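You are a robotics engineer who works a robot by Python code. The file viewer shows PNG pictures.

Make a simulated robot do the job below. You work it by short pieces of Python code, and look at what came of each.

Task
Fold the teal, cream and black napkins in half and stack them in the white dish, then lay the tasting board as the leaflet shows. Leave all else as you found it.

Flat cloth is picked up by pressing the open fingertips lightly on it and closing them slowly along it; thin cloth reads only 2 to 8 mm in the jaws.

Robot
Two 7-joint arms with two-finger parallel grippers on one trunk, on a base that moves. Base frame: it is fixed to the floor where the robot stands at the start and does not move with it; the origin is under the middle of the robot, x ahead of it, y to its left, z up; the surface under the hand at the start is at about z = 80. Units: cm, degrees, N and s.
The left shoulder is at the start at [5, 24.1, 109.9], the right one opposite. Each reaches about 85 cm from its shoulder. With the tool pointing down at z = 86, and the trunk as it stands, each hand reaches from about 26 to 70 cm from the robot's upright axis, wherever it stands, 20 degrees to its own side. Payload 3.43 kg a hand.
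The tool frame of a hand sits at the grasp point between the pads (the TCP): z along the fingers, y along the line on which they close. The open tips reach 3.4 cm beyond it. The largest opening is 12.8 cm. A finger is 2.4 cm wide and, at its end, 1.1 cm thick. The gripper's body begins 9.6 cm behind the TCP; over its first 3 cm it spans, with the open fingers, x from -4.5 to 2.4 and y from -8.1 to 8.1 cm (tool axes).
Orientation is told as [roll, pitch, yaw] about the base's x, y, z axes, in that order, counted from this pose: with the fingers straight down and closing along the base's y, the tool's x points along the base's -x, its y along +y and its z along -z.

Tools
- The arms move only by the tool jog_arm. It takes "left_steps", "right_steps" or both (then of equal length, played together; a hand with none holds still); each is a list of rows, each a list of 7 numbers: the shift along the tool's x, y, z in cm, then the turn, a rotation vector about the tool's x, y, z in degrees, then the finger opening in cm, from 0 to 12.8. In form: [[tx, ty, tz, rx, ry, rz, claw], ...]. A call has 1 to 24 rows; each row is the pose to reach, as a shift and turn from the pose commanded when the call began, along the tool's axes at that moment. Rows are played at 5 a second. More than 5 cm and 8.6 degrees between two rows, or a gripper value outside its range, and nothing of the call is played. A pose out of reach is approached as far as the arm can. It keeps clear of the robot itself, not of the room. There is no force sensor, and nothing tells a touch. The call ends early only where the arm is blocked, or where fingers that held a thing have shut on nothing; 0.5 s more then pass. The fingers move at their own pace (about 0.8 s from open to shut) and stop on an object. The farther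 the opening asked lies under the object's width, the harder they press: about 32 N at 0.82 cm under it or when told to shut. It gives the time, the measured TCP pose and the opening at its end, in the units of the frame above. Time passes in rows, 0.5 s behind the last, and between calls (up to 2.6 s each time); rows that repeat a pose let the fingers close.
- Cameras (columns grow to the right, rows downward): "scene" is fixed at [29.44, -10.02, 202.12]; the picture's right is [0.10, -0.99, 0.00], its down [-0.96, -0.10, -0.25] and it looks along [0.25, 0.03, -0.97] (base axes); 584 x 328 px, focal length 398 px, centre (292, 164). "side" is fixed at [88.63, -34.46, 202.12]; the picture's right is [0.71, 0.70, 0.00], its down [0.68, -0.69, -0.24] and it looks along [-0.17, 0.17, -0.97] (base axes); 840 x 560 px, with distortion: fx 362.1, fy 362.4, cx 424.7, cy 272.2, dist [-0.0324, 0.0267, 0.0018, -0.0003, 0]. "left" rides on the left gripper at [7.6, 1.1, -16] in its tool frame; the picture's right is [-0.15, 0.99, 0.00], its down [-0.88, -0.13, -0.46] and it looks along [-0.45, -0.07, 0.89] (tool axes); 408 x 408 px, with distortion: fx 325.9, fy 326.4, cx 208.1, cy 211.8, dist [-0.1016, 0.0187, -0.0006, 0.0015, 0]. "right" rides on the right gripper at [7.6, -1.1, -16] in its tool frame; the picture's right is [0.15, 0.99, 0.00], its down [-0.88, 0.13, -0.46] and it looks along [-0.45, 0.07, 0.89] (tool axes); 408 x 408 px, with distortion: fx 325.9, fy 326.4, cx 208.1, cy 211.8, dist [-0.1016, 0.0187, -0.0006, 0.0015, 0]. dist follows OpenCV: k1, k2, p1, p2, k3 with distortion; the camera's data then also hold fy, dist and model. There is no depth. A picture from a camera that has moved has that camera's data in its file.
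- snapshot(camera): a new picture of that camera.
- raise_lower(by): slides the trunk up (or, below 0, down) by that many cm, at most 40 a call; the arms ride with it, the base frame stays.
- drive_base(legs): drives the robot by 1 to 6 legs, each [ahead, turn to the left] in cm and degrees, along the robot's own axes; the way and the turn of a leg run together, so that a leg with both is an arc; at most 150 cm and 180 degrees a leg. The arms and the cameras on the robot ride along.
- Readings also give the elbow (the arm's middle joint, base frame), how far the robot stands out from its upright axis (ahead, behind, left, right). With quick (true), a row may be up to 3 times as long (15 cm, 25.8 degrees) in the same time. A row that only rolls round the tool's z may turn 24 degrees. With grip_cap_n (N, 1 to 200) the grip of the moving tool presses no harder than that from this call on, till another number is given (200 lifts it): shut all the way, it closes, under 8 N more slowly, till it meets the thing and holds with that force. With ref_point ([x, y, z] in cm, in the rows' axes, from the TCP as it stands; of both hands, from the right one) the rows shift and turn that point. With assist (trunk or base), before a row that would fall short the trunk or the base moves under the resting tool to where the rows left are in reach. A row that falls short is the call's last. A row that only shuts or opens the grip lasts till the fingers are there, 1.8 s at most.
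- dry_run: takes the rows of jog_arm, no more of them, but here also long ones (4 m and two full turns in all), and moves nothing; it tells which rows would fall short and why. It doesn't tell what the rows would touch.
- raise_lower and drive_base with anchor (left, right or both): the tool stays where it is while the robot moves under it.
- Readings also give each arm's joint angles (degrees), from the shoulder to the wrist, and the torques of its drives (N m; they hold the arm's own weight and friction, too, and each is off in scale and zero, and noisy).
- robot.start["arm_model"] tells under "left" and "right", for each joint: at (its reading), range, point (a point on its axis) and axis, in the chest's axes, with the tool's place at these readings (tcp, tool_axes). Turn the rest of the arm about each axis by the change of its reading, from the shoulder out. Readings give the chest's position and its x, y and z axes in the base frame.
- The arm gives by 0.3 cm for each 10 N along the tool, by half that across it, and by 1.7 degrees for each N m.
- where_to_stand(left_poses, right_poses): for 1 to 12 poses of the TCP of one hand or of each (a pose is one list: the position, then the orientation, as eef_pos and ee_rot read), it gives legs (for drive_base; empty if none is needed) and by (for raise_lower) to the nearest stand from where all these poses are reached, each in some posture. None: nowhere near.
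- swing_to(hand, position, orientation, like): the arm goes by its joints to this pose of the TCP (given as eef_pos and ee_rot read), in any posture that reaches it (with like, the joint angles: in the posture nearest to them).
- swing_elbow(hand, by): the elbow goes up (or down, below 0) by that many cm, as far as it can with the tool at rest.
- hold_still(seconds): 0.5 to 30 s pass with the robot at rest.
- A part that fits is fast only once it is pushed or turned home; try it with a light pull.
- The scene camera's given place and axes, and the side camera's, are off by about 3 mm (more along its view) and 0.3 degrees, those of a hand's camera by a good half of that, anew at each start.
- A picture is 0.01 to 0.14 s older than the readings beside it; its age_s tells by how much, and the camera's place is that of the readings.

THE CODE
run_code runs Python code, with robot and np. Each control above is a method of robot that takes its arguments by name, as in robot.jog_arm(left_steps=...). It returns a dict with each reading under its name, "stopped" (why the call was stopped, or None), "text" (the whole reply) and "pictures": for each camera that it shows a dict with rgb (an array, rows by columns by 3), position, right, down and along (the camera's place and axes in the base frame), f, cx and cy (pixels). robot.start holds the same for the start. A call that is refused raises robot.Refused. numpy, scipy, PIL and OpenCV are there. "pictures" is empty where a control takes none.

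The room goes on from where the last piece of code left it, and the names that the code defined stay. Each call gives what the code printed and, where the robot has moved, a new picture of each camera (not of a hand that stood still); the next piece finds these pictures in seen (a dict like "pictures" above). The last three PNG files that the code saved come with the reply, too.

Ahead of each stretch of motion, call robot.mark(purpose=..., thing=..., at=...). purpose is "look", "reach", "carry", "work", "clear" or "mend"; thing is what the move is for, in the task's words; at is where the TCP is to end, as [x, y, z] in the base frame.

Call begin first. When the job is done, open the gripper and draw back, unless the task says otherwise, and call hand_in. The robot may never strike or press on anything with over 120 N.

Request:
begin()

```text
The code runs in /workdir/runs/start0.
time_s: 0.0
left_eef_pos: [49.82, 25.91, 99.21]
left_ee_rot: [-0.1, -0.1, 0.0]
left_width: 12.79
left_joint angles: [112.6, 45.0, -99.5, 88.0, -74.3, 97.1, -137.3]
left_joint torques: [17.15, -0.6, 5.72, -2.39, 0.16, -0.11, 0.13]
left_elbow: [26.7, 44.61, 118.5]
right_eef_pos: [36.21, -46.01, 95.13]
right_ee_rot: [0.0, 0.0, -0.1]
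right_width: 12.79
right_joint angles: [-3.0, 102.9, 9.9, 107.9, 104.4, -92.4, 19.7]
right_joint torques: [6.43, 11.32, 6.41, -1.07, 0.01, -0.09, 0.02]
right_elbow: [7.4, -54.3, 117.0]
trunk travel left (down, up): [-27.0, 13.1]
robot x, y, heading: [0.12, -0.09, 0.0]
stands out: [55.0, 28.0, 51.0, 61.0]
chest position: [0.0, -0.0, 109.85]
chest axes: [[1.0, 0.0, 0.0], [0.0, 1.0, 0.0], [0.0, 0.0, 1.0]]
at 0 s; pictures: scene, right, left, side
```

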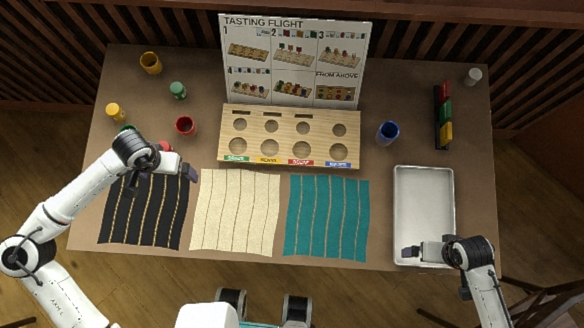

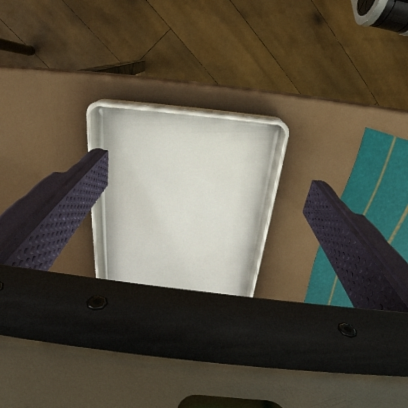

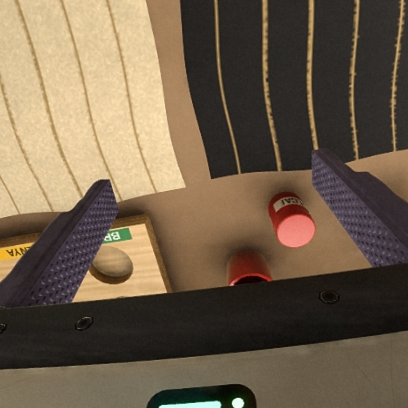

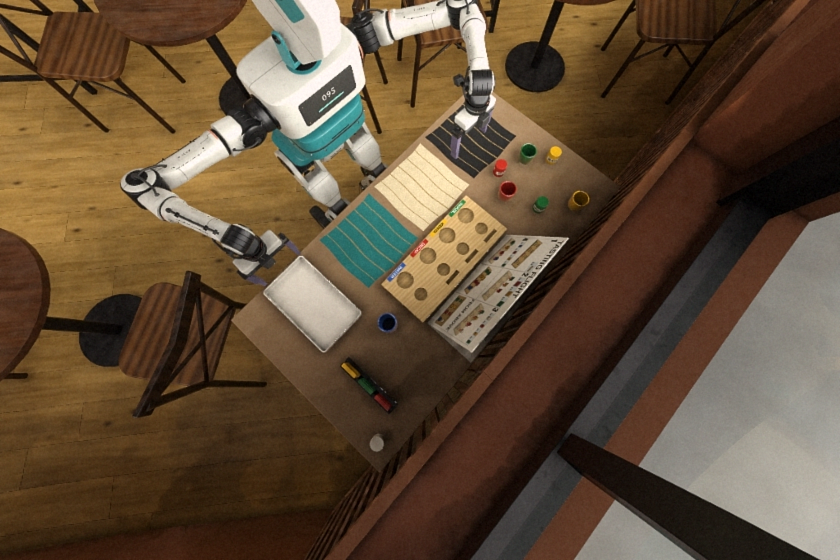

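```python
from PIL import Image
import cv2
print(robot.start.keys())
P=robot.start['pictures']
for k,v in P.items():
    print(k,{a:(b if a!='rgb' else b.shape) for a,b in v.items()})
def crop(rgb,box,s,name):
    im=Image.fromarray(rgb).crop(box); im=im.resize((int(im.width*s),int(im.height*s)),Image.BICUBIC); im.save(name)
crop(P['scene']['rgb'],(200,0,390,180),6,'a.png')
crop(P['scene']['rgb'],(60,30,510,290),3,'b.png')
crop(P['side']['rgb'],(370,120,620,380),5,'c.png')
print(robot.start['arm_model'])
```

```text
dict_keys(['stopped', 'text', 'time_s', 'left_eef_pos', 'left_ee_rot', 'left_width', 'left_joint angles', 'left_joint torques', 'left_elbow', 'right_eef_pos', 'right_ee_rot', 'right_width', 'right_joint angles', 'right_joint torques', 'right_elbow', 'trunk travel left (down, up)', 'robot x, y, heading', 'stands out', 'chest position', 'chest axes', 'pictures', 'arm_model'])
scene {'position': array([ 29.44, -10.02, 202.12]), 'right': array([ 0.1036, -0.9946,  0.    ]), 'down': array([-0.9622, -0.1002, -0.2533]), 'along': array([ 0.2519,  0.0262, -0.9674]), 'f': 398.0, 'cx': 292.0, 'cy': 164.0, 'age_s': 0.052, 'rgb': (328, 584, 3)}
right {'position': array([ 28.61, -47.22, 111.08]), 'right': array([-1.450e-01,  9.894e-01, -1.000e-04]), 'down': array([0.8815, 0.1293, 0.4542]), 'along': array([ 0.4494,  0.0658, -0.891 ]), 'f': 325.9, 'cx': 208.1, 'cy': 211.8, 'fy': 326.4, 'dist': array([-0.1016,  0.0187, -0.0006,  0.0015,  0.    ]), 'model': 'radial', 'age_s': 0.04, 'rgb': (408, 408, 3)}
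left {'position': array([ 42.17,  27.02, 115.21]), 'right': array([ 0.1462,  0.9893, -0.0019]), 'down': array([ 0.8807, -0.1293,  0.4557]), 'along': array([ 0.4506, -0.0683, -0.8901]), 'f': 325.9, 'cx': 208.1, 'cy': 211.8, 'fy': 326.4, 'dist': array([-0.1016,  0.0187, -0.0006,  0.0015,  0.    ]), 'model': 'radial', 'age_s': 0.032, 'rgb': (408, 408, 3)}
side {'position': array([ 88.63, -34.46, 202.12]), 'right': array([0.7146, 0.6995, 0.    ]), 'down': array([ 0.6794, -0.6941, -0.2382]), 'along': array([-0.1666,  0.1702, -0.9712]), 'f': 362.1, 'cx': 424.7, 'cy': 272.2, 'fy': 362.4, 'dist': array([-0.0324,  0.0267,  0.0018, -0.0003,  0.    ]), 'model': 'radial', 'age_s': 0.046, 'rgb': (560, 840, 3)}
{'left': {'at': [112.61, 44.99, -99.5, 87.98, -74.34, 97.11, -137.32], 'range': [[-66.0, 170.0], [-23.0, 147.0], [-147.0, 147.0], [2.0, 144.0], [-164.0, 164.0], [-115.0, 115.0], [-172.0, 172.0]], 'point': [[5.0, 17.67, 0.0], [5.0, 24.11, 0.0], [11.07, 30.69, 2.53], [26.65, 44.64, 8.66], [34.91, 39.64, 10.4], [49.8, 25.93, 12.96], [49.8, 25.92, 7.46]], 'axis': [[0.0, -1.0, 0.0], [-0.3845, 0.0, 0.9231], [-0.6529, -0.707, -0.2719], [0.2716, 0.1167, -0.9553], [-0.7296, 0.6723, -0.1253], [0.6776, 0.7354, 0.0], [-0.0011, 0.0011, 1.0]], 'slides': [False, False, False, False, False, False, False], 'tcp': [49.82, 25.9, -10.64], 'tool_axes': [[-1.0, -0.0004, -0.0011], [-0.0004, 1.0, -0.0011], [0.0011, -0.0011, -1.0]]}, 'right': {'at': [-3.01, 102.91, 9.88, 107.88, 104.37, -92.38, 19.7], 'range': [[-66.0, 170.0], [-23.0, 147.0], [-147.0, 147.0], [2.0, 144.0], [-164.0, 164.0], [-115.0, 115.0], [-172.0, 172.0]], 'point': [[5.0, -17.68, 0.0], [5.0, -24.12, 0.0], [5.11, -33.18, 2.07], [7.35, -54.26, 7.15], [17.01, -52.86, 8.04], [36.21, -46.02, 8.88], [36.21, -46.02, 3.38]], 'axis': [[0.0, -1.0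, 0.0], [-0.9986, 0.0, 0.0525], [0.0117, -0.9747, 0.2231], [-0.1209, 0.2201, 0.968], [0.9411, 0.3357, 0.0412], [0.336, -0.9419, -0.0003], [-0.0003, 0.0002, -1.0]], 'slides': [False, False, False, False, False, False, False], 'tcp': [36.21, -46.01, -14.72], 'tool_axes': [[-1.0, 0.0012, 0.0003], [0.0012, 1.0, 0.0002], [-0.0003, 0.0002, -1.0]]}}
at 0 s; pictures: a.png, b.png, c.png
```

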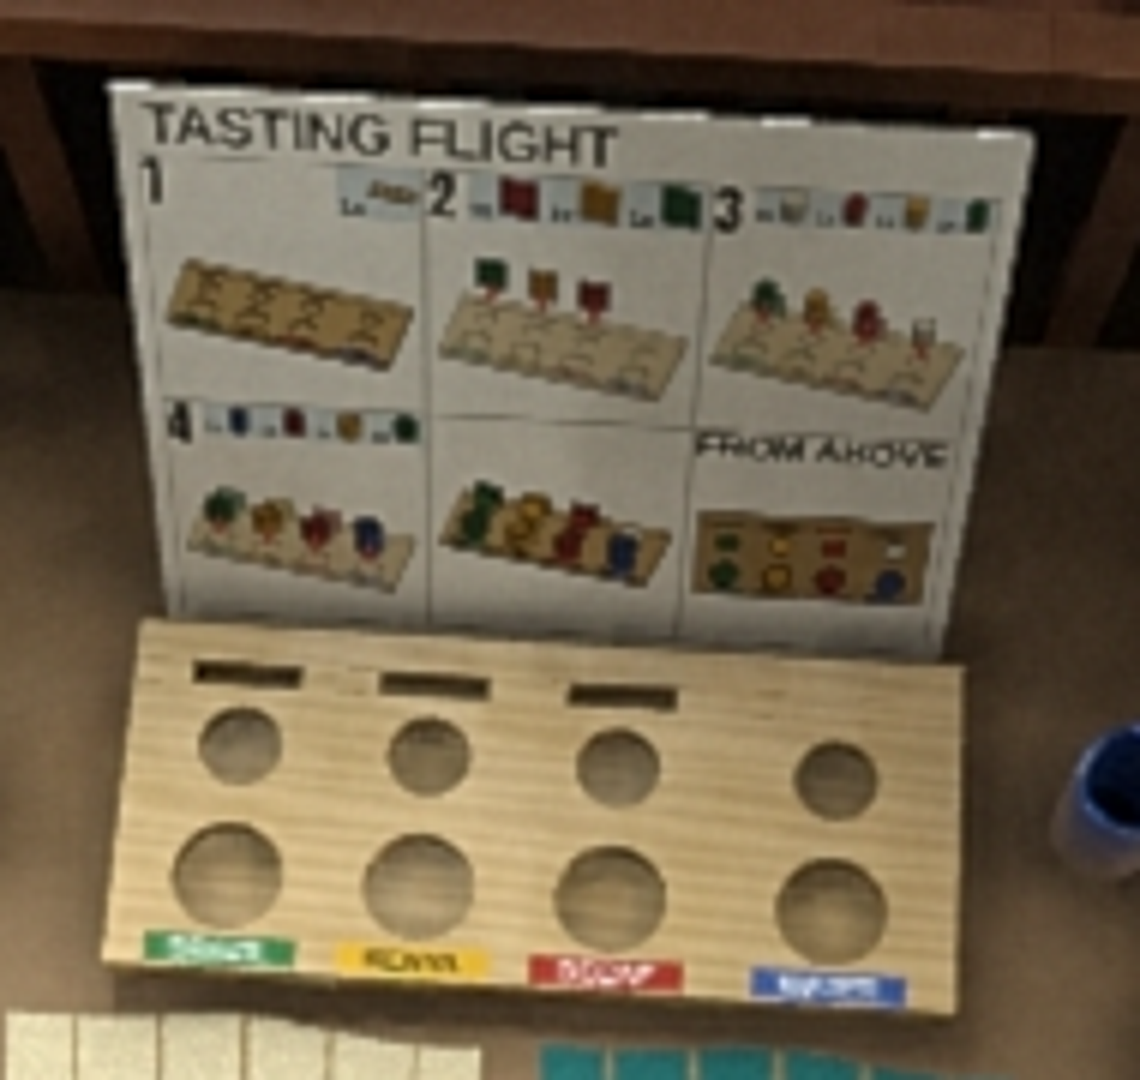

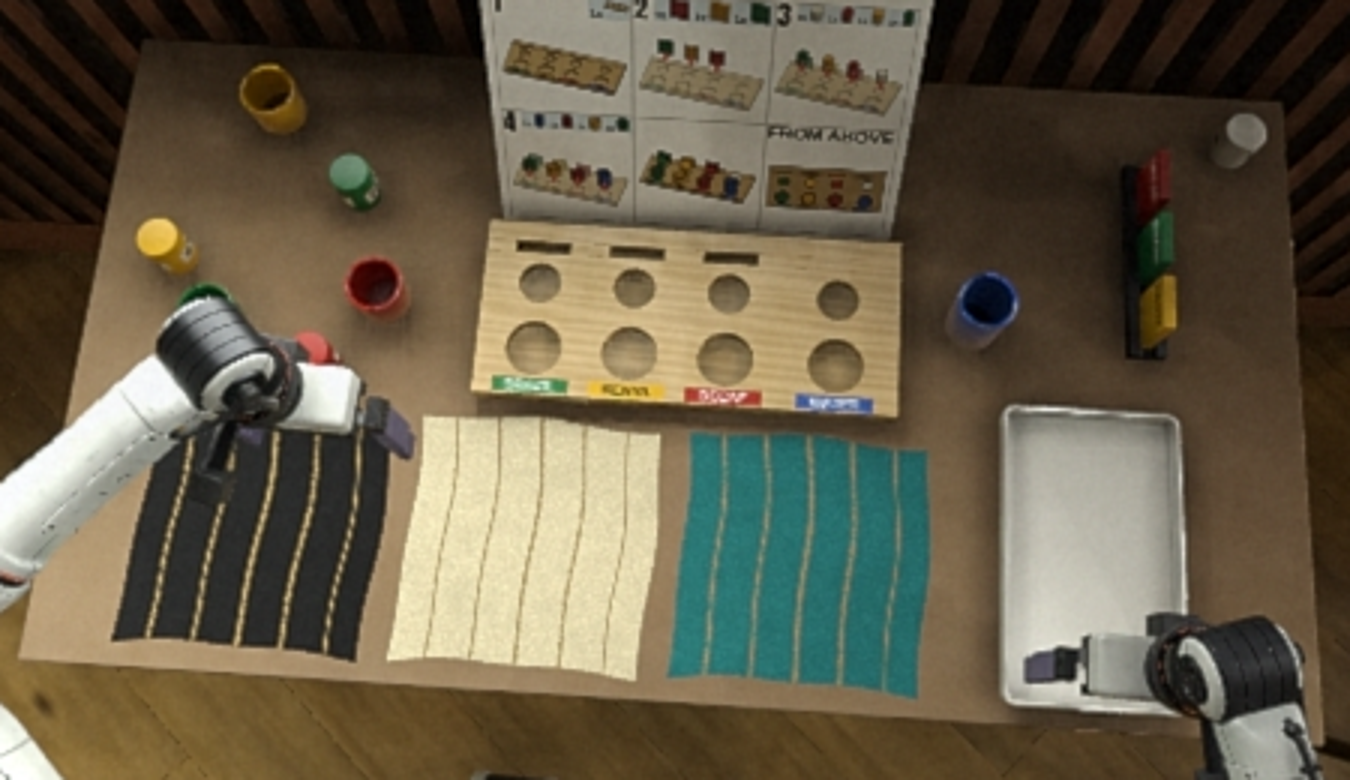

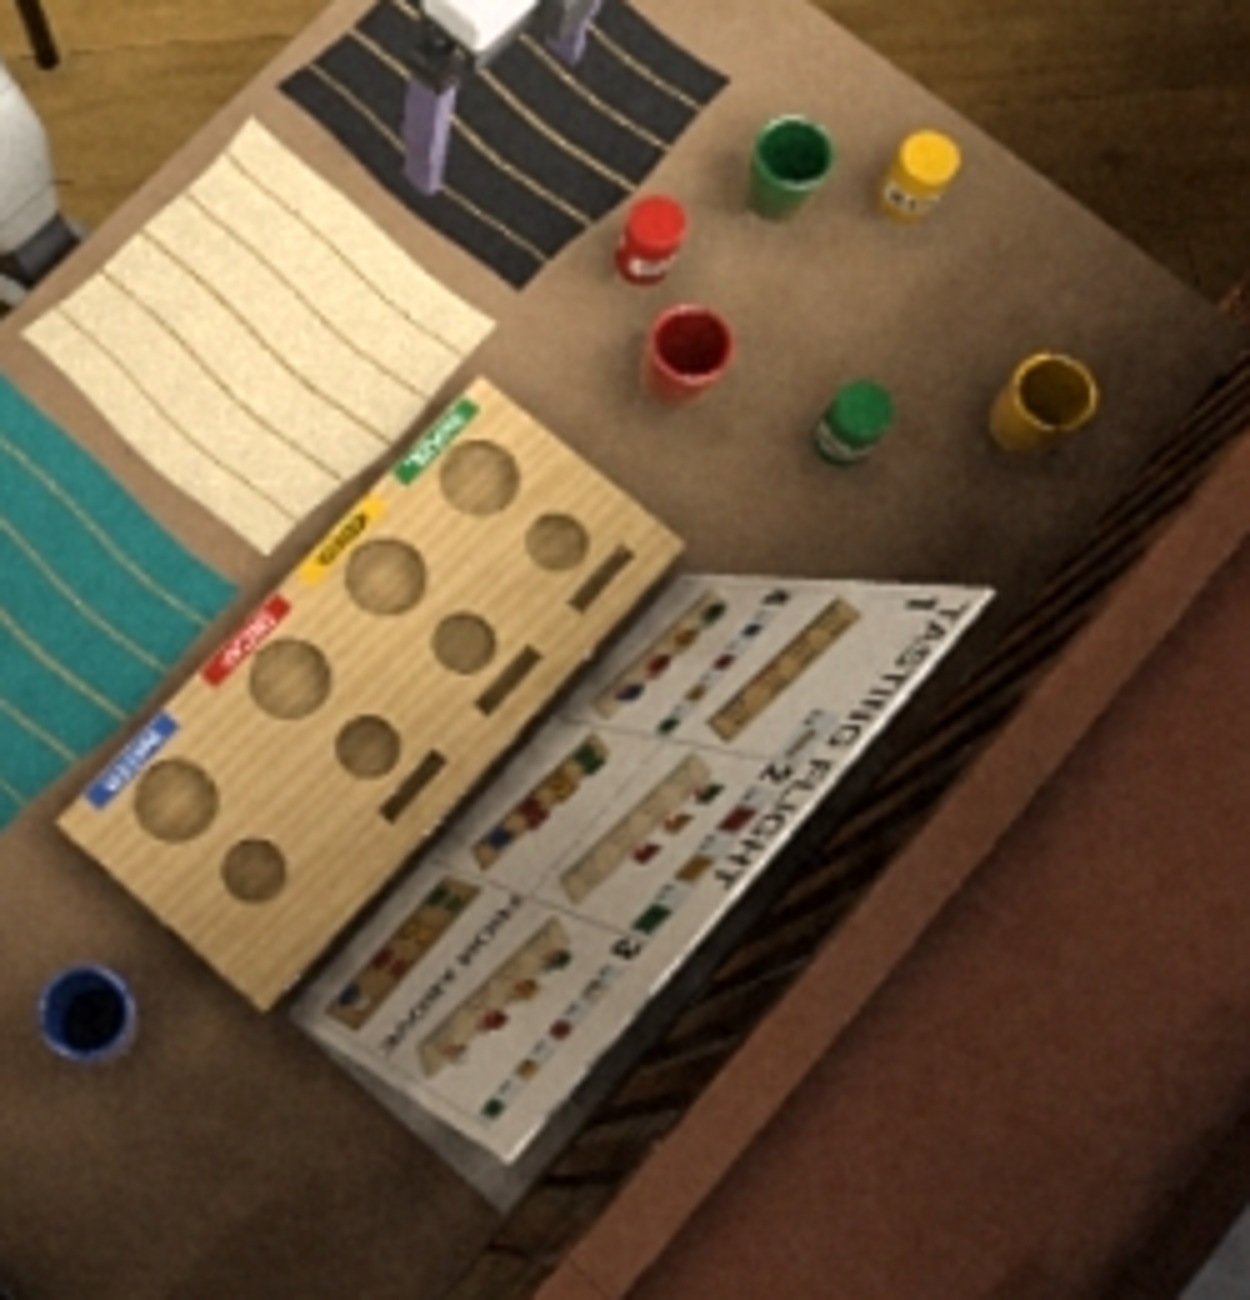

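```python
from scipy.spatial.transform import Rotation as Rot
def snap(cam,n=1):
    acc=None
    for i in range(n):
        r=robot.snapshot(camera=cam); p=r['pictures'][cam]
        acc=p['rgb'].astype(float) if acc is None else acc+p['rgb']
    p=dict(p); p['rgb']=np.clip(acc/n+0.5,0,255).astype(np.uint8); return p
def proj(p,X):
    X=np.asarray(X,float); d=X-p['position']
    x=d@p['right']/(d@p['along']); y=d@p['down']/(d@p['along'])
    if 'dist' in p and p['dist'] is not None:
        k1,k2,p1,p2,k3=p['dist']; r2=x*x+y*y; f=1+k1*r2+k2*r2**2+k3*r2**3
        x,y=x*f+2*p1*x*y+p2*(r2+2*x*x), y*f+p1*(r2+2*y*y)+2*p2*x*y
    return np.stack([p['cx']+p['f']*x,p['cy']+p.get('fy',p['f'])*y],-1)
def ray(p,uv):
    x=(uv[0]-p['cx'])/p['f']; y=(uv[1]-p['cy'])/p.get('fy',p['f'])
    if 'dist' in p and p['dist'] is not None:
        k1,k2,p1,p2,k3=p['dist']; x0,y0=x,y
        for i in range(30):
            r2=x*x+y*y; f=1+k1*r2+k2*r2**2+k3*r2**3
            x,y=(x0-2*p1*x*y-p2*(r2+2*x*x))/f,(y0-p1*(r2+2*y*y)-2*p2*x*y)/f
    d=p['along']+x*p['right']+y*p['down']; return d/np.linalg.norm(d)
def onz(p,uv,z):
    d=ray(p,uv); return p['position']+d*(z-p['position'][2])/d[2]
def tri(obs):
    A=np.zeros((3,3));b=np.zeros(3)
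    for p,uv in obs:
        d=ray(p,uv); M=np.eye(3)-np.outer(d,d); A+=M; b+=M@p['position']
    X=np.linalg.solve(A,b); return X,[np.round(proj(p,X)-uv,1) for p,uv in obs]
def topview(p,z,xr,yr,s,name=None,grid=5,marks=()):
    # picture: up=+x, left=+y
    xs=np.arange(xr[1],xr[0],-1/s); ys=np.arange(yr[1],yr[0],-1/s)
    X,Y=np.meshgrid(xs,ys,indexing='ij')
    uv=proj(p,np.stack([X,Y,np.full_like(X,z)],-1)).astype(np.float32)
    im=cv2.remap(p['rgb'],uv[...,0],uv[...,1],cv2.INTER_CUBIC)
    raw=im.copy()
    if grid:
        ov=im.copy()
        for x in np.arange(np.ceil(xr[0]/grid)*grid,xr[1],grid):
            r=int(round((xr[1]-x)*s)); cv2.line(ov,(0,r),(im.shape[1],r),(0,255,255),1); cv2.putText(im,'%g'%x,(2,r-2),0,0.45,(255,255,255),1);cv2.putText(ov,'%g'%x,(2,r-2),0,0.45,(255,255,255),1)
        for y in np.arange(np.ceil(yr[0]/grid)*grid,yr[1],grid):
            c=int(round((yr[1]-y)*s)); cv2.line(ov,(c,0),(c,im.shape[0]),(0,255,255),1); cv2.putText(im,'%g'%y,(c+2,12),0,0.45,(255,255,255),1);cv2.putText(ov,'%g'%y,(c+2,12),0,0.45,(255,255,255),1)
        im=cv2.addWeighted(im,0.65,ov,0.35,0)
    for m in marks:
        c=(int(round((yr[1]-m[1])*s)),int(round((xr[1]-m[0])*s)))
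        cv2.drawMarker(im,c,(255,0,255),cv2.MARKER_CROSS,10,1)
        if len(m)>2: cv2.circle(im,c,int(round(m[2]*s)),(255,0,255),1)
    if name: Image.fromarray(im).save(name)
    return raw
S0=snap('scene',8); D0=snap('side',8)
topview(S0,80,(25,105),(-72,62),11,'a.png')
topview(D0,80,(25,105),(-72,62),11,'b.png')
crop(S0['rgb'],(210,5,380,115),8,'c.png')
```

```text
at 0 s; pictures: a.png, b.png, c.png
```

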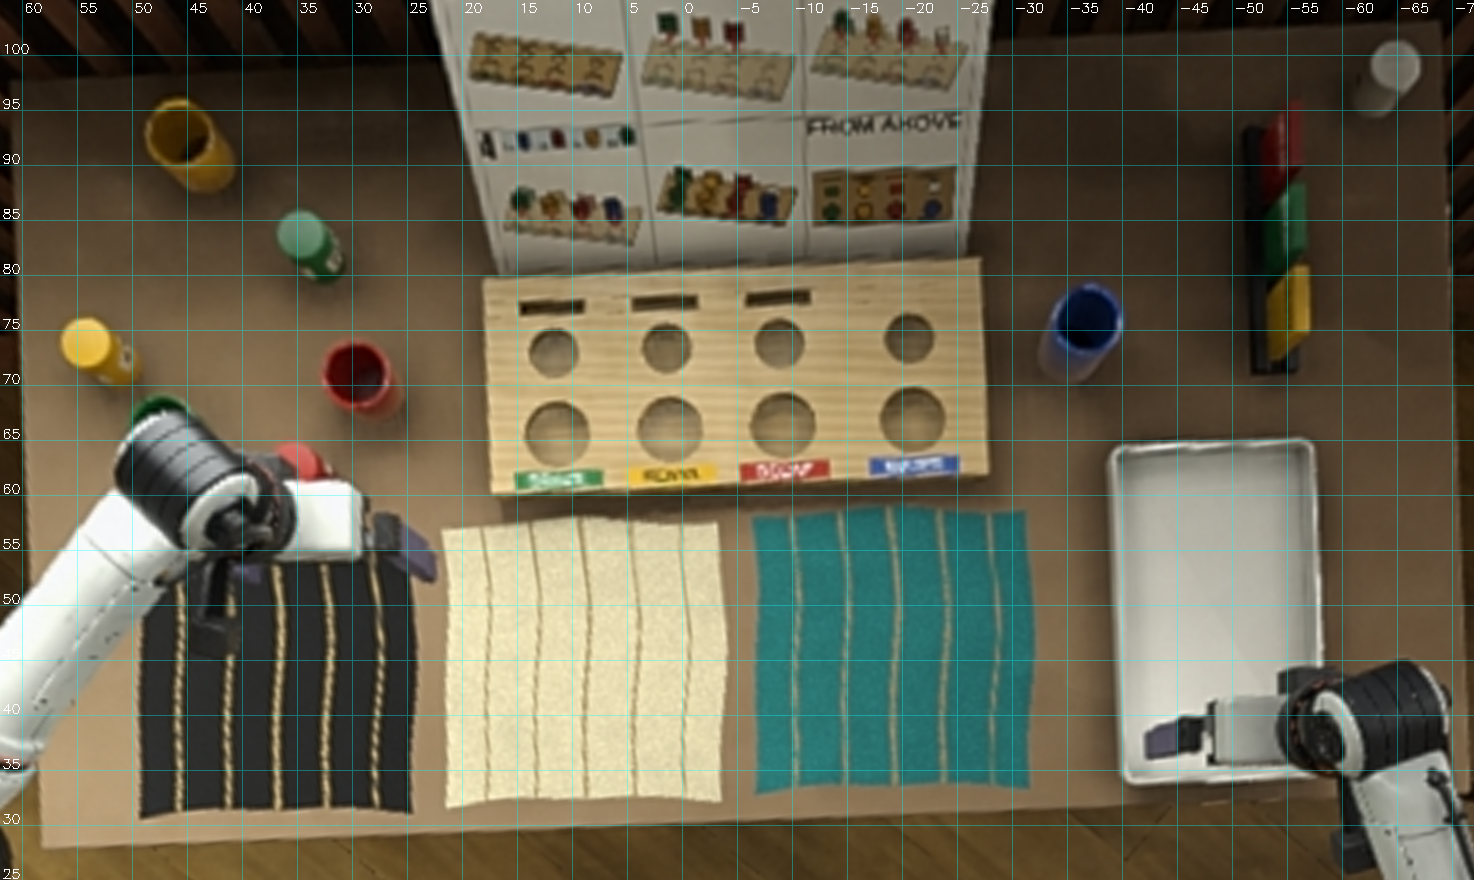

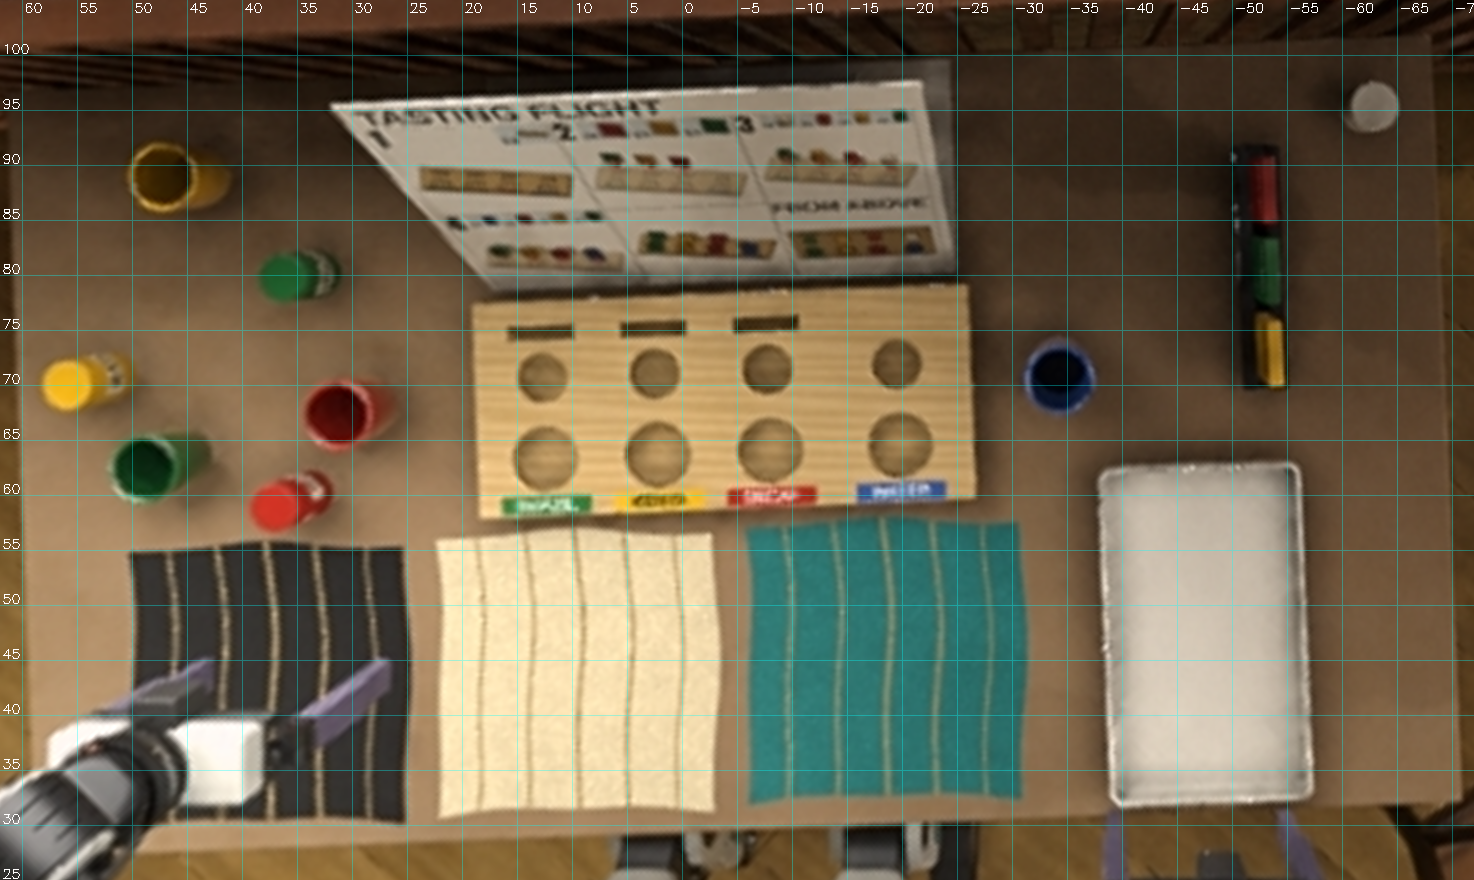

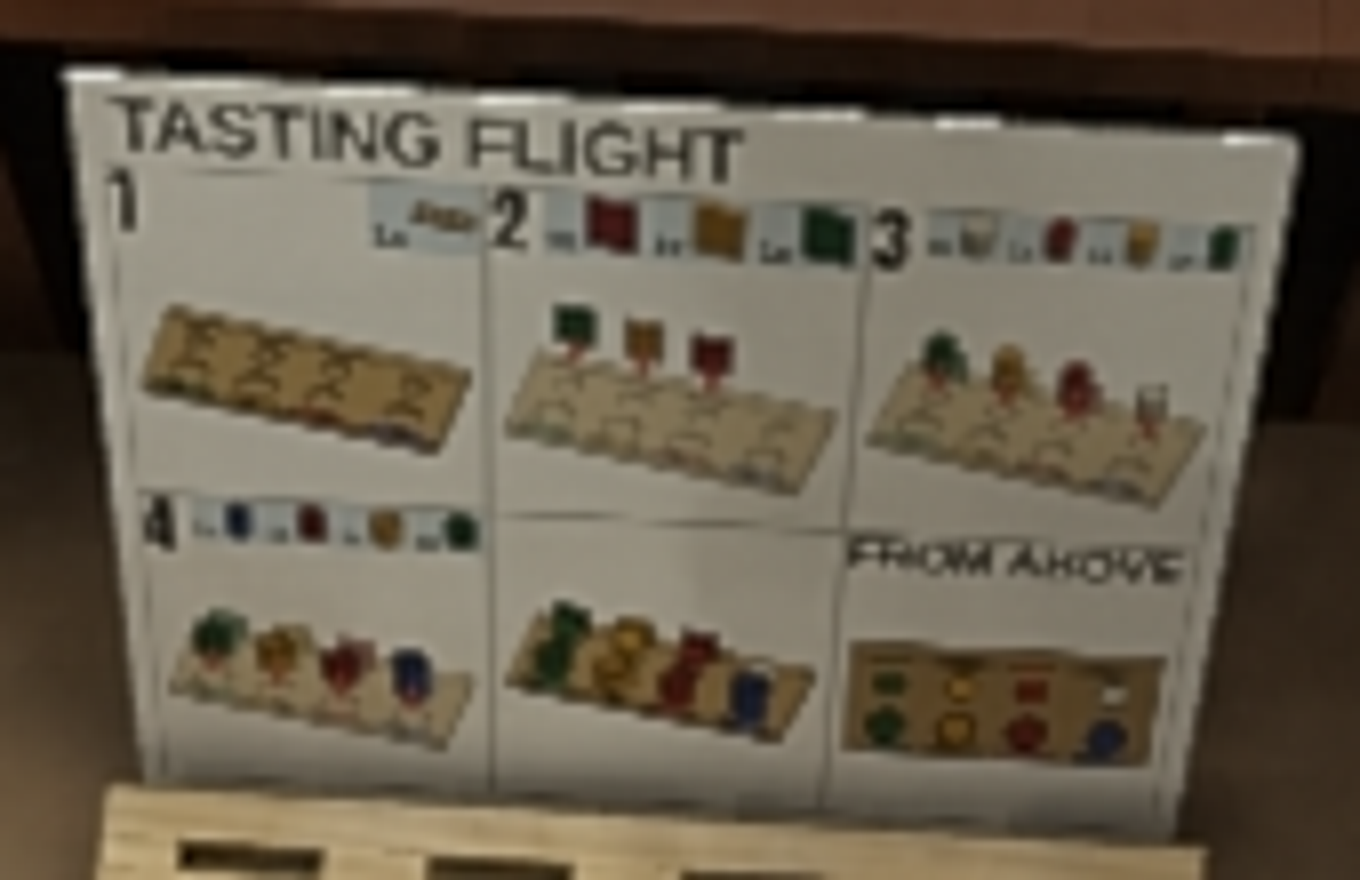

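```python
L0=snap('left',4); R0=snap('right',4)
topview(L0,80,(35,75),(5,50),20,'a.png')
topview(R0,80,(22,62),(-65,-20),20,'b.png')
crop(D0['rgb'],(320,330,420,470),8,'c.png')
```

```text
at 0 s; pictures: a.png, b.png, c.png
```

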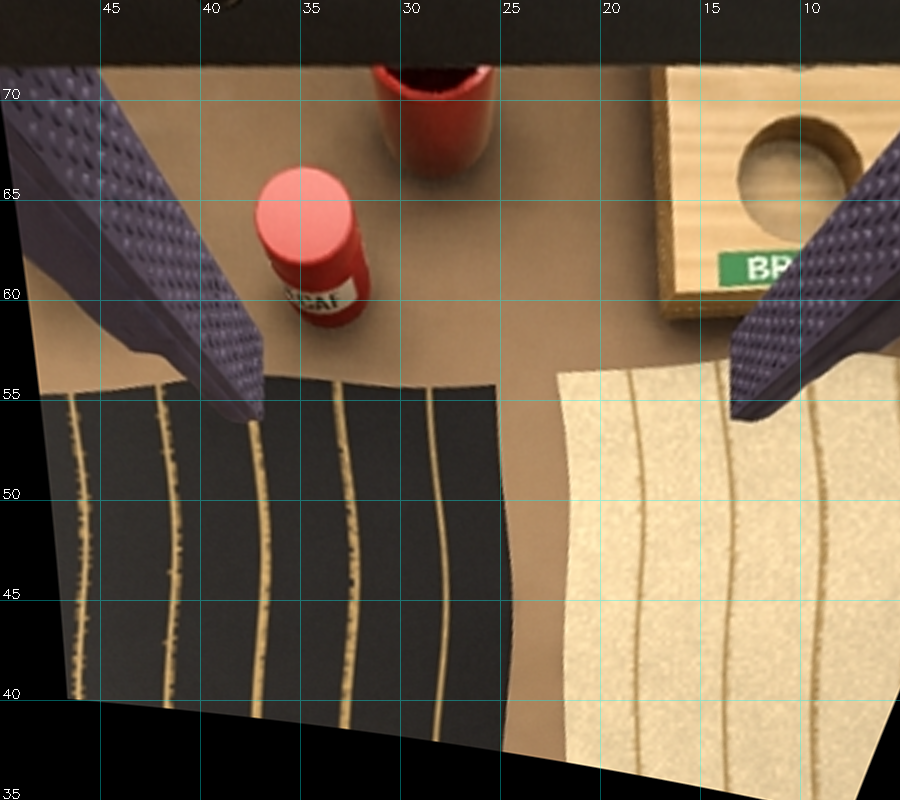

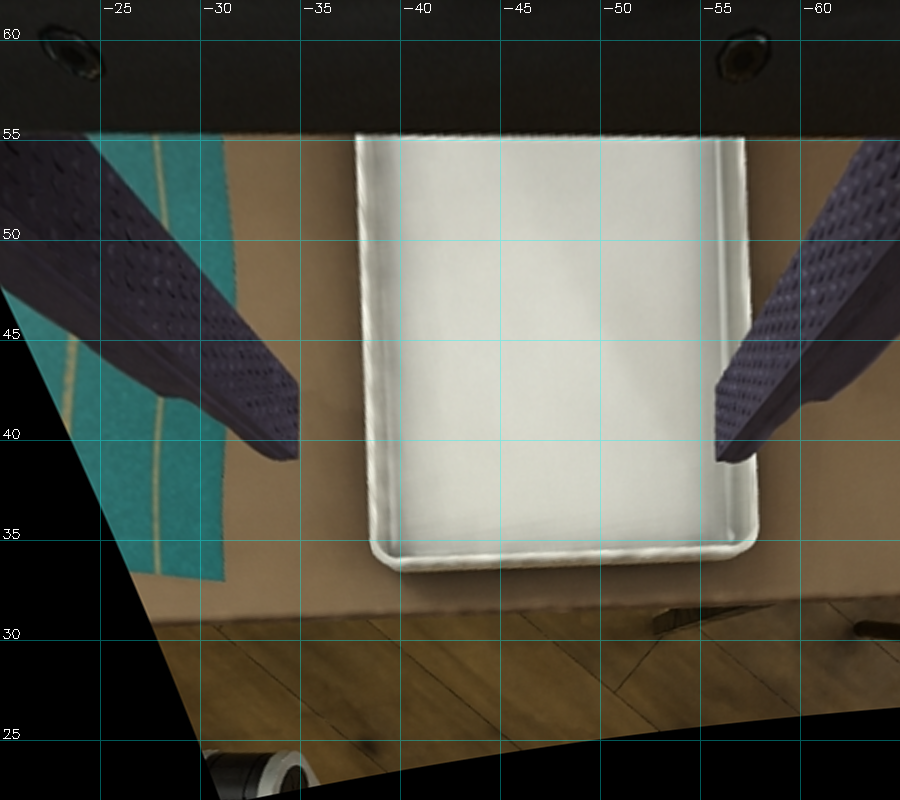

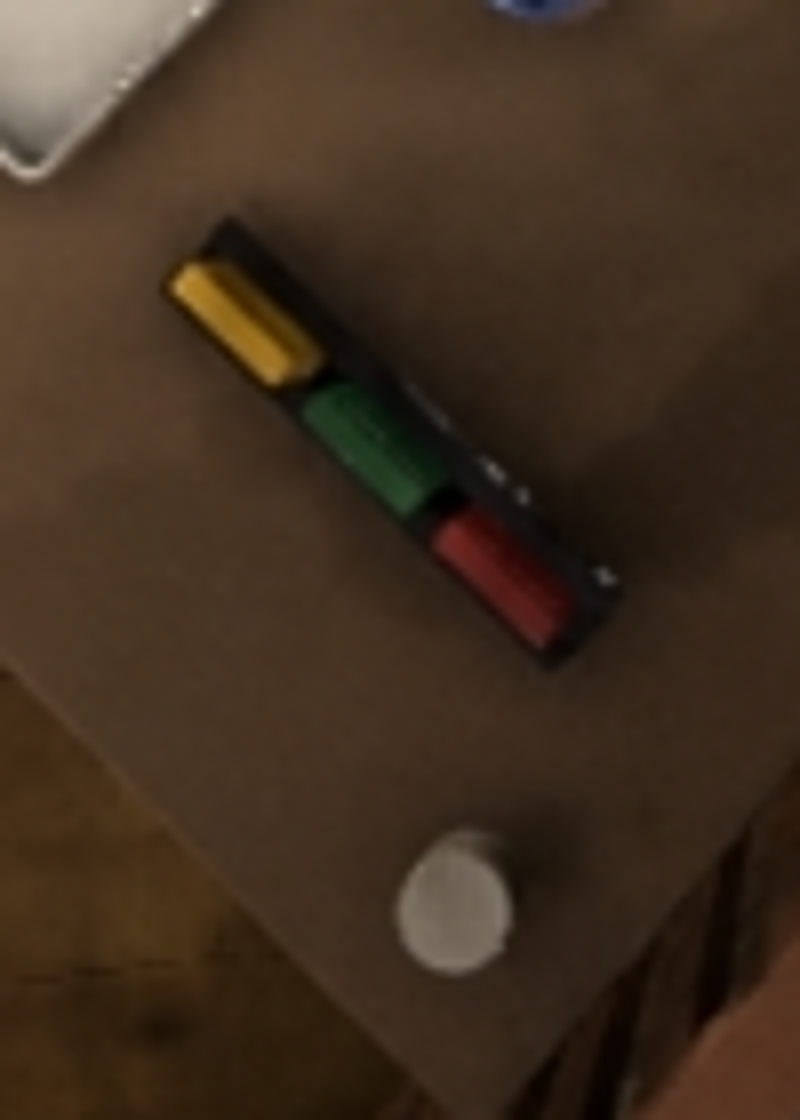

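```python
crop(D0['rgb'],(180,0,440,290),4,'a.png')
topview(D0,0,(-80,110),(-130,130),5,'b.png',grid=20)
crop(S0['rgb'],(140,240,400,328),5,'c.png')
for pose in ([95,-61,86,0,0,0],[95,-61,86,0,-45,0],[95,-61,86,0,45,0],[89,-52,86,0,0,0],[75,-8,88,0,0,0],[75,12,88,0,0,0]):
    r=robot.where_to_stand(right_poses=[pose]); print(pose,r['text'])
for pose in ([89,43,86,0,0,0],[75,12,88,0,0,0]):
    r=robot.where_to_stand(left_poses=[pose]); print(pose,r['text'])
```

```text
[95, -61, 86, 0, 0, 0] legs: [[0.0, -52.4], [123.01, 0.0], [0.0, 112.4]]
by: 0.0
[95, -61, 86, 0, -45, 0] legs: [[0.0, -68.2], [40.39, 0.0], [0.0, 83.2]]
by: 0.0
[95, -61, 86, 0, 45, 0] legs: [[0.0, -52.4], [123.01, 0.0], [0.0, 112.4]]
by: 0.0
[89, -52, 86, 0, 0, 0] legs: [[0.0, -68.2], [40.39, 0.0], [0.0, 158.2]]
by: -10.0
[75, -8, 88, 0, 0, 0] legs: [[7.5, 0.0], [0.0, 60.0]]
by: 0.0
[75, 12, 88, 0, 0, 0] legs: [[7.5, 0.0], [0.0, 60.0]]
by: 0.0
[89, 43, 86, 0, 0, 0] legs: [[0.0, 63.4], [100.62, 0.0], [0.0, -153.4]]
by: 0.0
[75, 12, 88, 0, 0, 0] legs: [[7.5, 0.0], [0.0, -60.0]]
by: 0.0
at 0 s; pictures: scene, side, a.png, b.png, c.png
```

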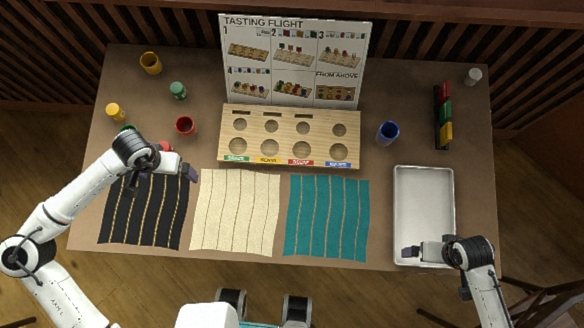

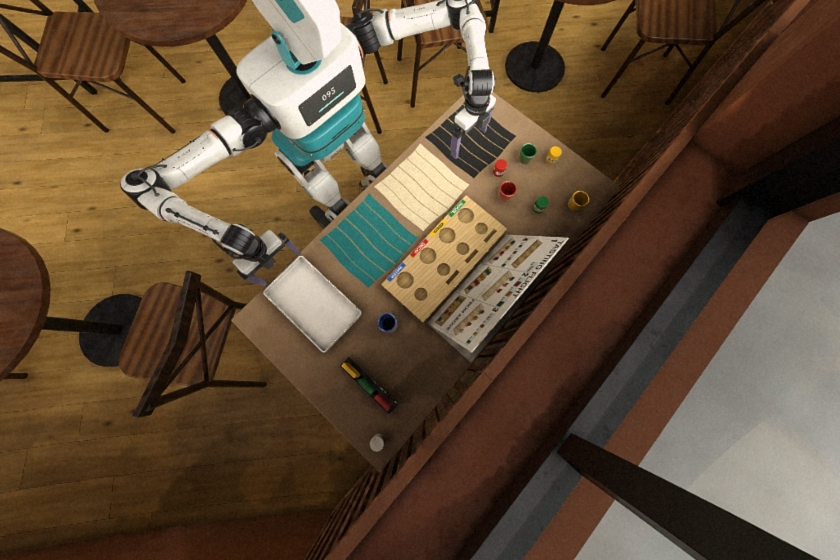

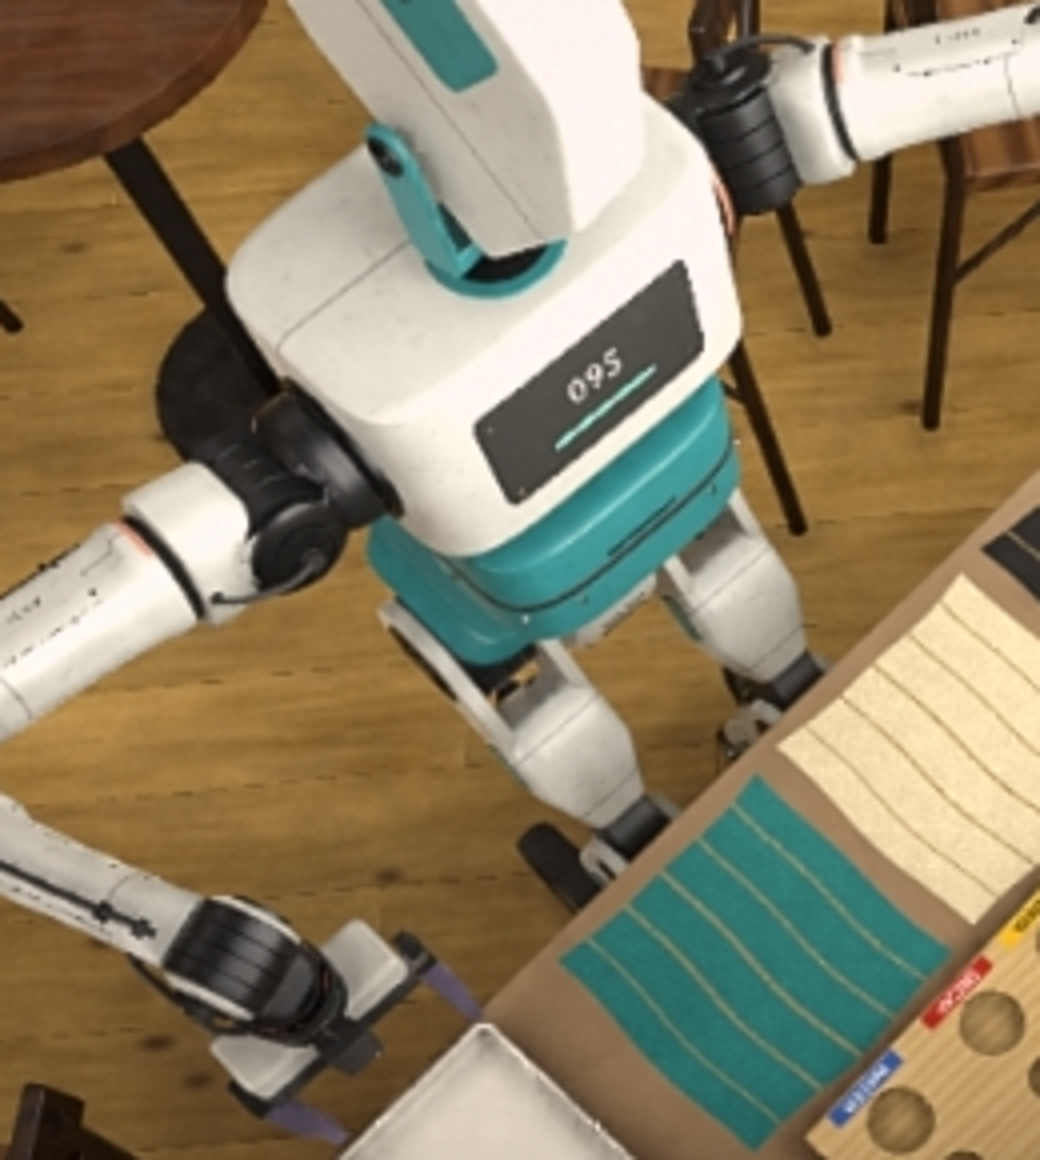

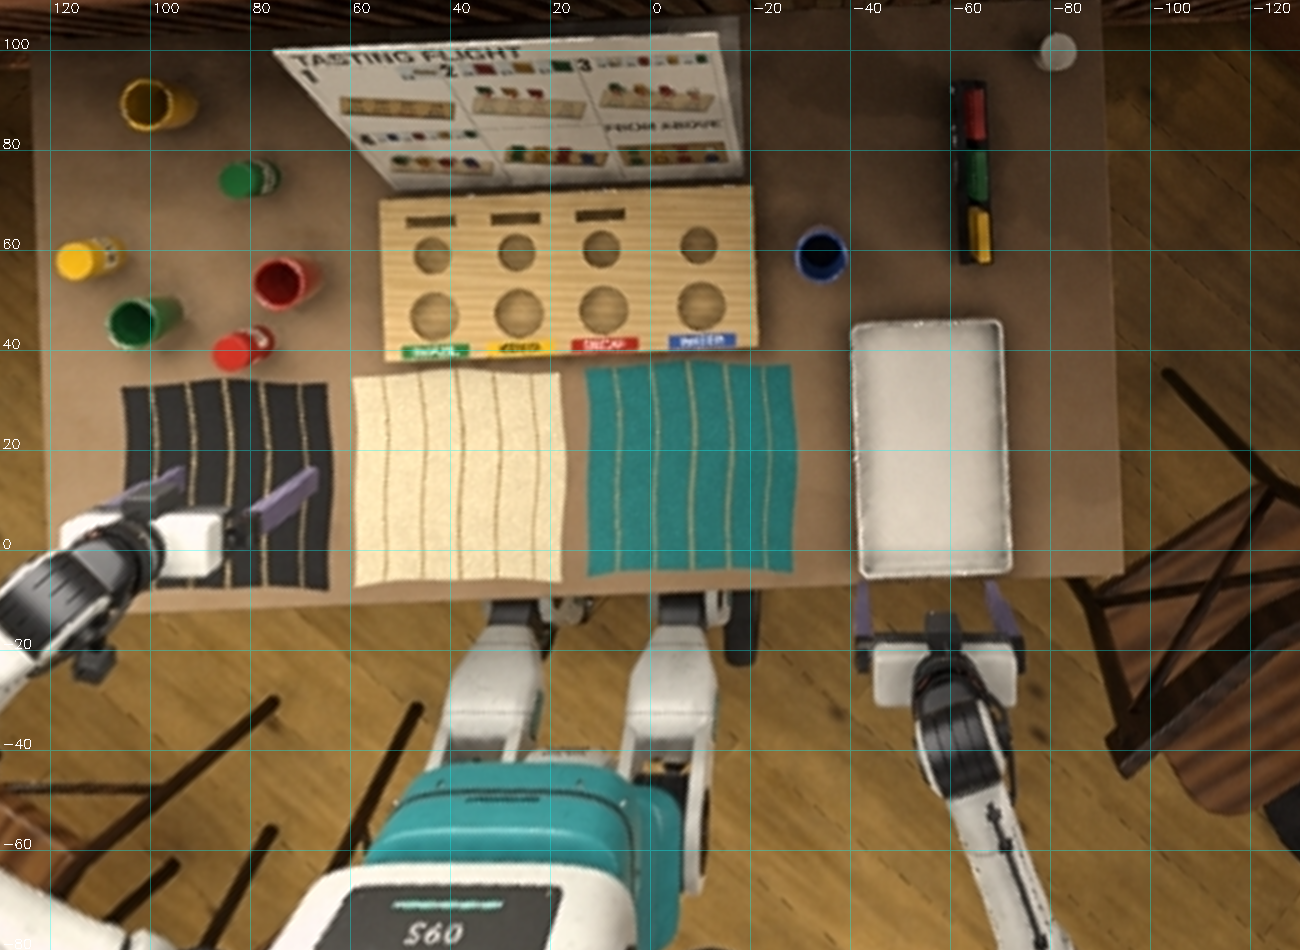

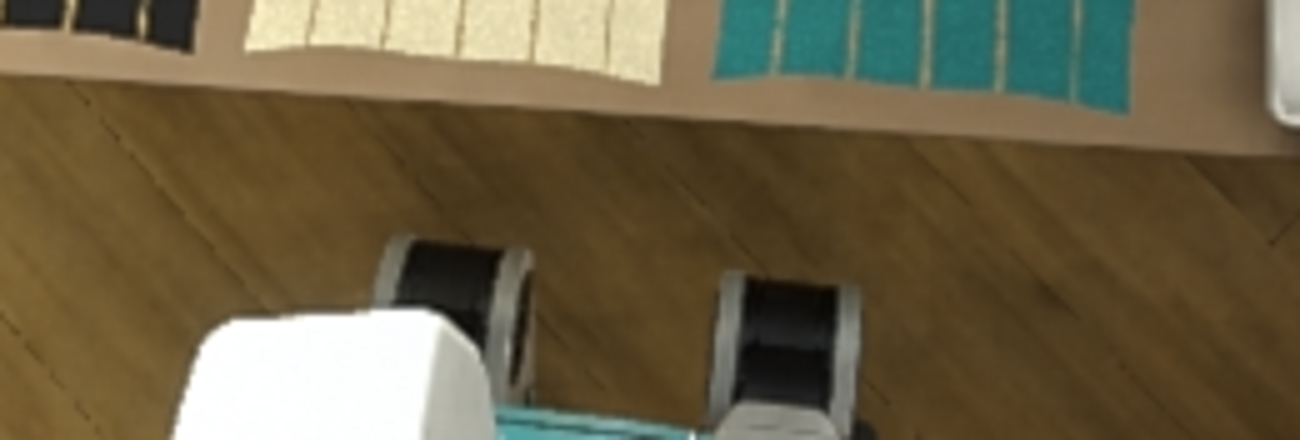

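```python
from scipy.optimize import least_squares
from scipy.interpolate import CubicSpline, PchipInterpolator
AM=robot.start['arm_model']
R0m=np.diag([-1.,1,-1])
def Rrpy(r,p,y): return Rot.from_euler('xyz',[r,p,y],degrees=True).as_matrix()@R0m
def rpy(R): return Rot.from_matrix(R@R0m.T).as_euler('xyz',degrees=True)
def Rax(a,deg):
    a=np.asarray(a,float); return Rot.from_rotvec(a/np.linalg.norm(a)*np.radians(deg)).as_matrix()
def Rz(d): return Rax([0,0,1],d)
def fk(h,q,full=False):
    m=AM[h]; R=np.eye(3); t=np.zeros(3); pts=[]
    for i in range(7):
        p=np.array(m['point'][i]); pts.append(R@p+t)
        Ri=Rax(m['axis'][i],q[i]-m['at'][i])
        t=R@(p-Ri@p)+t; R=R@Ri
    T=np.array(m['tool_axes']).T
    u,s,vt=np.linalg.svd(T); T=u@vt
    if full: return R@np.array(m['tcp'])+t,R@T,pts
    return R@np.array(m['tcp'])+t,R@T
def ik(h,p,R,q0,base=(0,0,0),cz=109.85,w=0.01,mar=4):
    Rb=Rz(base[2]); pc=Rb.T@(np.array(p,float)-np.array([base[0],base[1],cz])); Rc=Rb.T@R
    rg=np.array(AM[h]['range']); lo=rg[:,0]+mar; hi=rg[:,1]-mar
    q0=np.clip(q0,lo+.01,hi-.01)
    def f(q):
        a,b=fk(h,q); return np.r_[a-pc,np.degrees(Rot.from_matrix(Rc.T@b).as_rotvec())*0.4,w*0.1*(q-q0)]
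    s=least_squares(f,q0,bounds=(lo,hi),x_scale=30,max_nfev=60)
    return s.x,np.linalg.norm(s.fun[:6])
ST=dict(robot.start)
CMD={}
def sync(hands=('left','right')):
    for h in hands: CMD[h]=[np.array(ST[h+'_eef_pos'],float),Rrpy(*ST[h+'_ee_rot']),CMD[h][2] if h in CMD else 12.8]
sync()
def show(r,keys=('eef_pos','ee_rot','width','joint angles')):
    print('t',r.get('time_s'),'stopped',r.get('stopped'),'base',r.get('robot x, y, heading'),'chest',r.get('chest position'))
    for h in ('left','right'):
        print(' ',h,*[r.get(h+'_'+k) for k in keys])
def torows(h,path):
    p0,Rc,_=CMD[h]
    return [[*map(float,Rc.T@(np.array(p)-p0)),*map(float,np.degrees(Rot.from_matrix(Rc.T@R).as_rotvec())),float(g)] for p,R,g in path]
def dry(left=None,right=None):
    kw={}
    if left: kw['left_steps']=torows('left',left)
    if right: kw['right_steps']=torows('right',right)
    r=robot.dry_run(**kw); print('DRY:',r['text'][:700]); return r
def jog(left=None,right=None,quiet=False,**kw):
    global ST
    n=len(left or right); k=int(np.ceil(n/24)); cuts=np.linspace(0,n,k+1).round().astype(int)
    for a,b in zip(cuts[:-1],cuts[1:]):
        args=dict(kw)
        if left: args['left_steps']=torows('left',left[a:b])
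        if right: args['right_steps']=torows('right',right[a:b])
        r=robot.jog_arm(**args); ST=r
        for h,pa in (('left',left),('right',right)):
            if pa: CMD[h]=[np.array(pa[b-1][0],float),pa[b-1][1],pa[b-1][2]]
        if r['stopped']:
            print('STOPPED',r['text']); sync([h for h,pa in (('left',left),('right',right)) if pa]); return r
    if not quiet: show(r)
    return r
def curve(keys,M=400,blend=True):
    # keys: list of (p,R,g); rounded polyline, returns dense samples
    P=np.array([k[0] for k in keys],float); G=np.array([k[2] for k in keys],float)
    d=[max(np.linalg.norm(P[i+1]-P[i])/4.5,np.degrees(Rot.from_matrix(keys[i][1].T@keys[i+1][1]).magnitude())/8,0.3) for i in range(len(keys)-1)]
    s=np.r_[0,np.cumsum(d)]; u=np.linspace(0,s[-1],M)
    from scipy.spatial.transform import Slerp
    Rs=Slerp(s,Rot.from_matrix(np.array([k[1] for k in keys])))(np.clip(u,0,s[-1]))
    Pd=PchipInterpolator(s,P)(u) if blend and len(keys)>2 else np.stack([np.interp(u,s,P[:,j]) for j in range(3)],1)
    return Pd,Rs,np.interp(u,s,G)
def path(h,keys,n=None,v=4.2,w=7.5,start=None):
    Pd,Rs,G=curve([start or tuple(CMD[h])]+list(keys))
    dl=np.maximum(np.linalg.norm(np.diff(Pd,axis=0),axis=1)/v,np.degrees((Rs[:-1].inv()*Rs[1:]).magnitude())/w)+1e-6
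    L=np.r_[0,np.cumsum(dl)]
    if n is None: n=max(2,int(np.ceil(L[-1]+1.2)))
    sp=np.ones(n); sp[0]=0.55; sp[-1]=0.4
    if n>5: sp[-2]=0.8
    tt=np.cumsum(sp)/sp.sum()*L[-1]
    idx=np.interp(tt,L,np.arange(len(L)))
    out=[]
    for i in idx:
        i0=min(int(i),len(L)-2); f=i-i0
        R=(Rs[i0]*Rot.from_rotvec((Rs[i0].inv()*Rs[i0+1]).as_rotvec()*f)).as_matrix()
        out.append((Pd[i0]*(1-f)+Pd[i0+1]*f,R,float(np.clip(G[i0]*(1-f)+G[i0+1]*f,0,12.8))))
    out[-1]=(np.array(keys[-1][0],float),keys[-1][1],keys[-1][2])
    return out
def both(kl,kr,**kw):
    n=max(len(path('left',kl,**kw)),len(path('right',kr,**kw)))
    return path('left',kl,n=n,**kw),path('right',kr,n=n,**kw)
for h in ('left','right'):
    a,b,pts=fk(h,AM[h]['at'],True); print(h,a,rpy(b),np.linalg.norm(pts[3]-pts[1]),np.linalg.norm(pts[5]-pts[3]))
    qs=np.array(AM[h]['at']); 
    for e in (2,10,20,30):
        qs[3]=e; pts=fk(h,qs,True)[2]; print(e,np.linalg.norm(pts[5]-pts[1]))
# feasibility of the stands
ql=np.array(AM['left']['at']); qr=np.array(AM['right']['at'])
def chk(name,pl,pr,R,base,cz=109.85):
    a,ea=ik('left',pl,R,ql,base,cz); b,eb=ik('right',pr,R,qr,base,cz)
    print(name,'L',a.round(),round(ea,2),'R',b.round(),round(eb,2))
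R90=Rrpy(0,0,91.5)
for cz in (109.85,118):
  chk('teal',[45.2,-9.7,83.4],[45.6,-27.7,83.4],R90,(0,0,0),cz)
  chk('teal up',[45.2,-9.7,100],[45.6,-27.7,100],R90,(0,0,0),cz)
  chk('cream',[44.2,18.5,83.4],[44.6,0.5,83.4],R90,(0,0,0),cz)
  chk('black',[43,46.5,83.4],[43.3,28.5,83.4],R90,(5,4,38),cz)
  chk('dish',[57,-53.5,86],[39,-54,86],Rrpy(0,0,1.5),(8,-14,-58),cz)
  chk('dish in',[57,-38,99],[39,-38.5,99],Rrpy(0,0,1.5),(8,-14,-58),cz)
```

```text
left [ 49.82  25.9  -10.64] [-0.06303793 -0.06301268  0.02295296] 31.067651987235855 30.07451745248791
2 61.072115302209106
10 61.12746761860011
20 60.778084471198255
30 59.96626864259275
right [ 36.21 -46.01 -14.72] [ 0.01144883  0.0171956  -0.06875318] 31.065488890406986 30.063101969025084
2 61.05804135989587
10 61.114125638934745
20 60.76575050162659
30 59.95503891807791
teal L [  99.   -8. -108.   69.  -75.   76.  -15.] 0.0 R [-57. 136.  39. 104. 109. -60. -48.] 0.0
teal up L [ 118.   -9. -105.   62.  -56.   87.  -22.] 0.0 R [-40. 136.  45.  98. 123. -82. -54.] 0.0
cream L [ 100.   42. -107.  107.  -86.   78.  -26.] 0.0 R [-62. 143.  57. 119. 101. -47. -18.] 12.77
black L [  95.   16. -106.   67.  -80.   79.  -78.] 0.0 R [-62. 143.  55. 116. 102. -51.  17.] 9.77
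dish L [  97.   25. -106.   61.  -78.   83.  -87.] 0.0 R [-62. 143.  60. 114. 104. -45.  10.] 16.91
dish in L [ 118.   53. -104.   97.  -73.   96.  -78.] 0.0 R [-62. 143.  82. 124. 111. -56.  25.] 18.03
teal L [  87.   -9. -108.   65.  -86.   73.  -15.] 0.0 R [-62. 143.  28. 102. 109. -43. -47.] 0.79
teal up L [ 110.   -8. -107.   68.  -64.   80.  -18.] 0.0 R [-47. 135.  42. 103. 116. -71. -51.] 0.0
cream L [  86.   41. -106.  103.  -97.   73.  -25.] 0.0 R [-62. 143.  46. 121.  95. -36. -16.] 15.87
black L [  87.   15. -107.   63.  -84.   73.  -79.] 0.0 R [-62. 143.  44. 119.  96. -38.  18.] 12.93
dish L [  89.   24. -107.   58.  -81.   75.  -87.] 0.0 R [-62. 143.  50. 117.  99. -36.  11.] 19.55
dish in L [ 109.   55. -106.  101.  -80.   87.  -76.] 0.0 R [-62. 143.  71. 127. 105. -47.  26.] 18.9
at 0 s; pictures: none, as the robot has not moved
```

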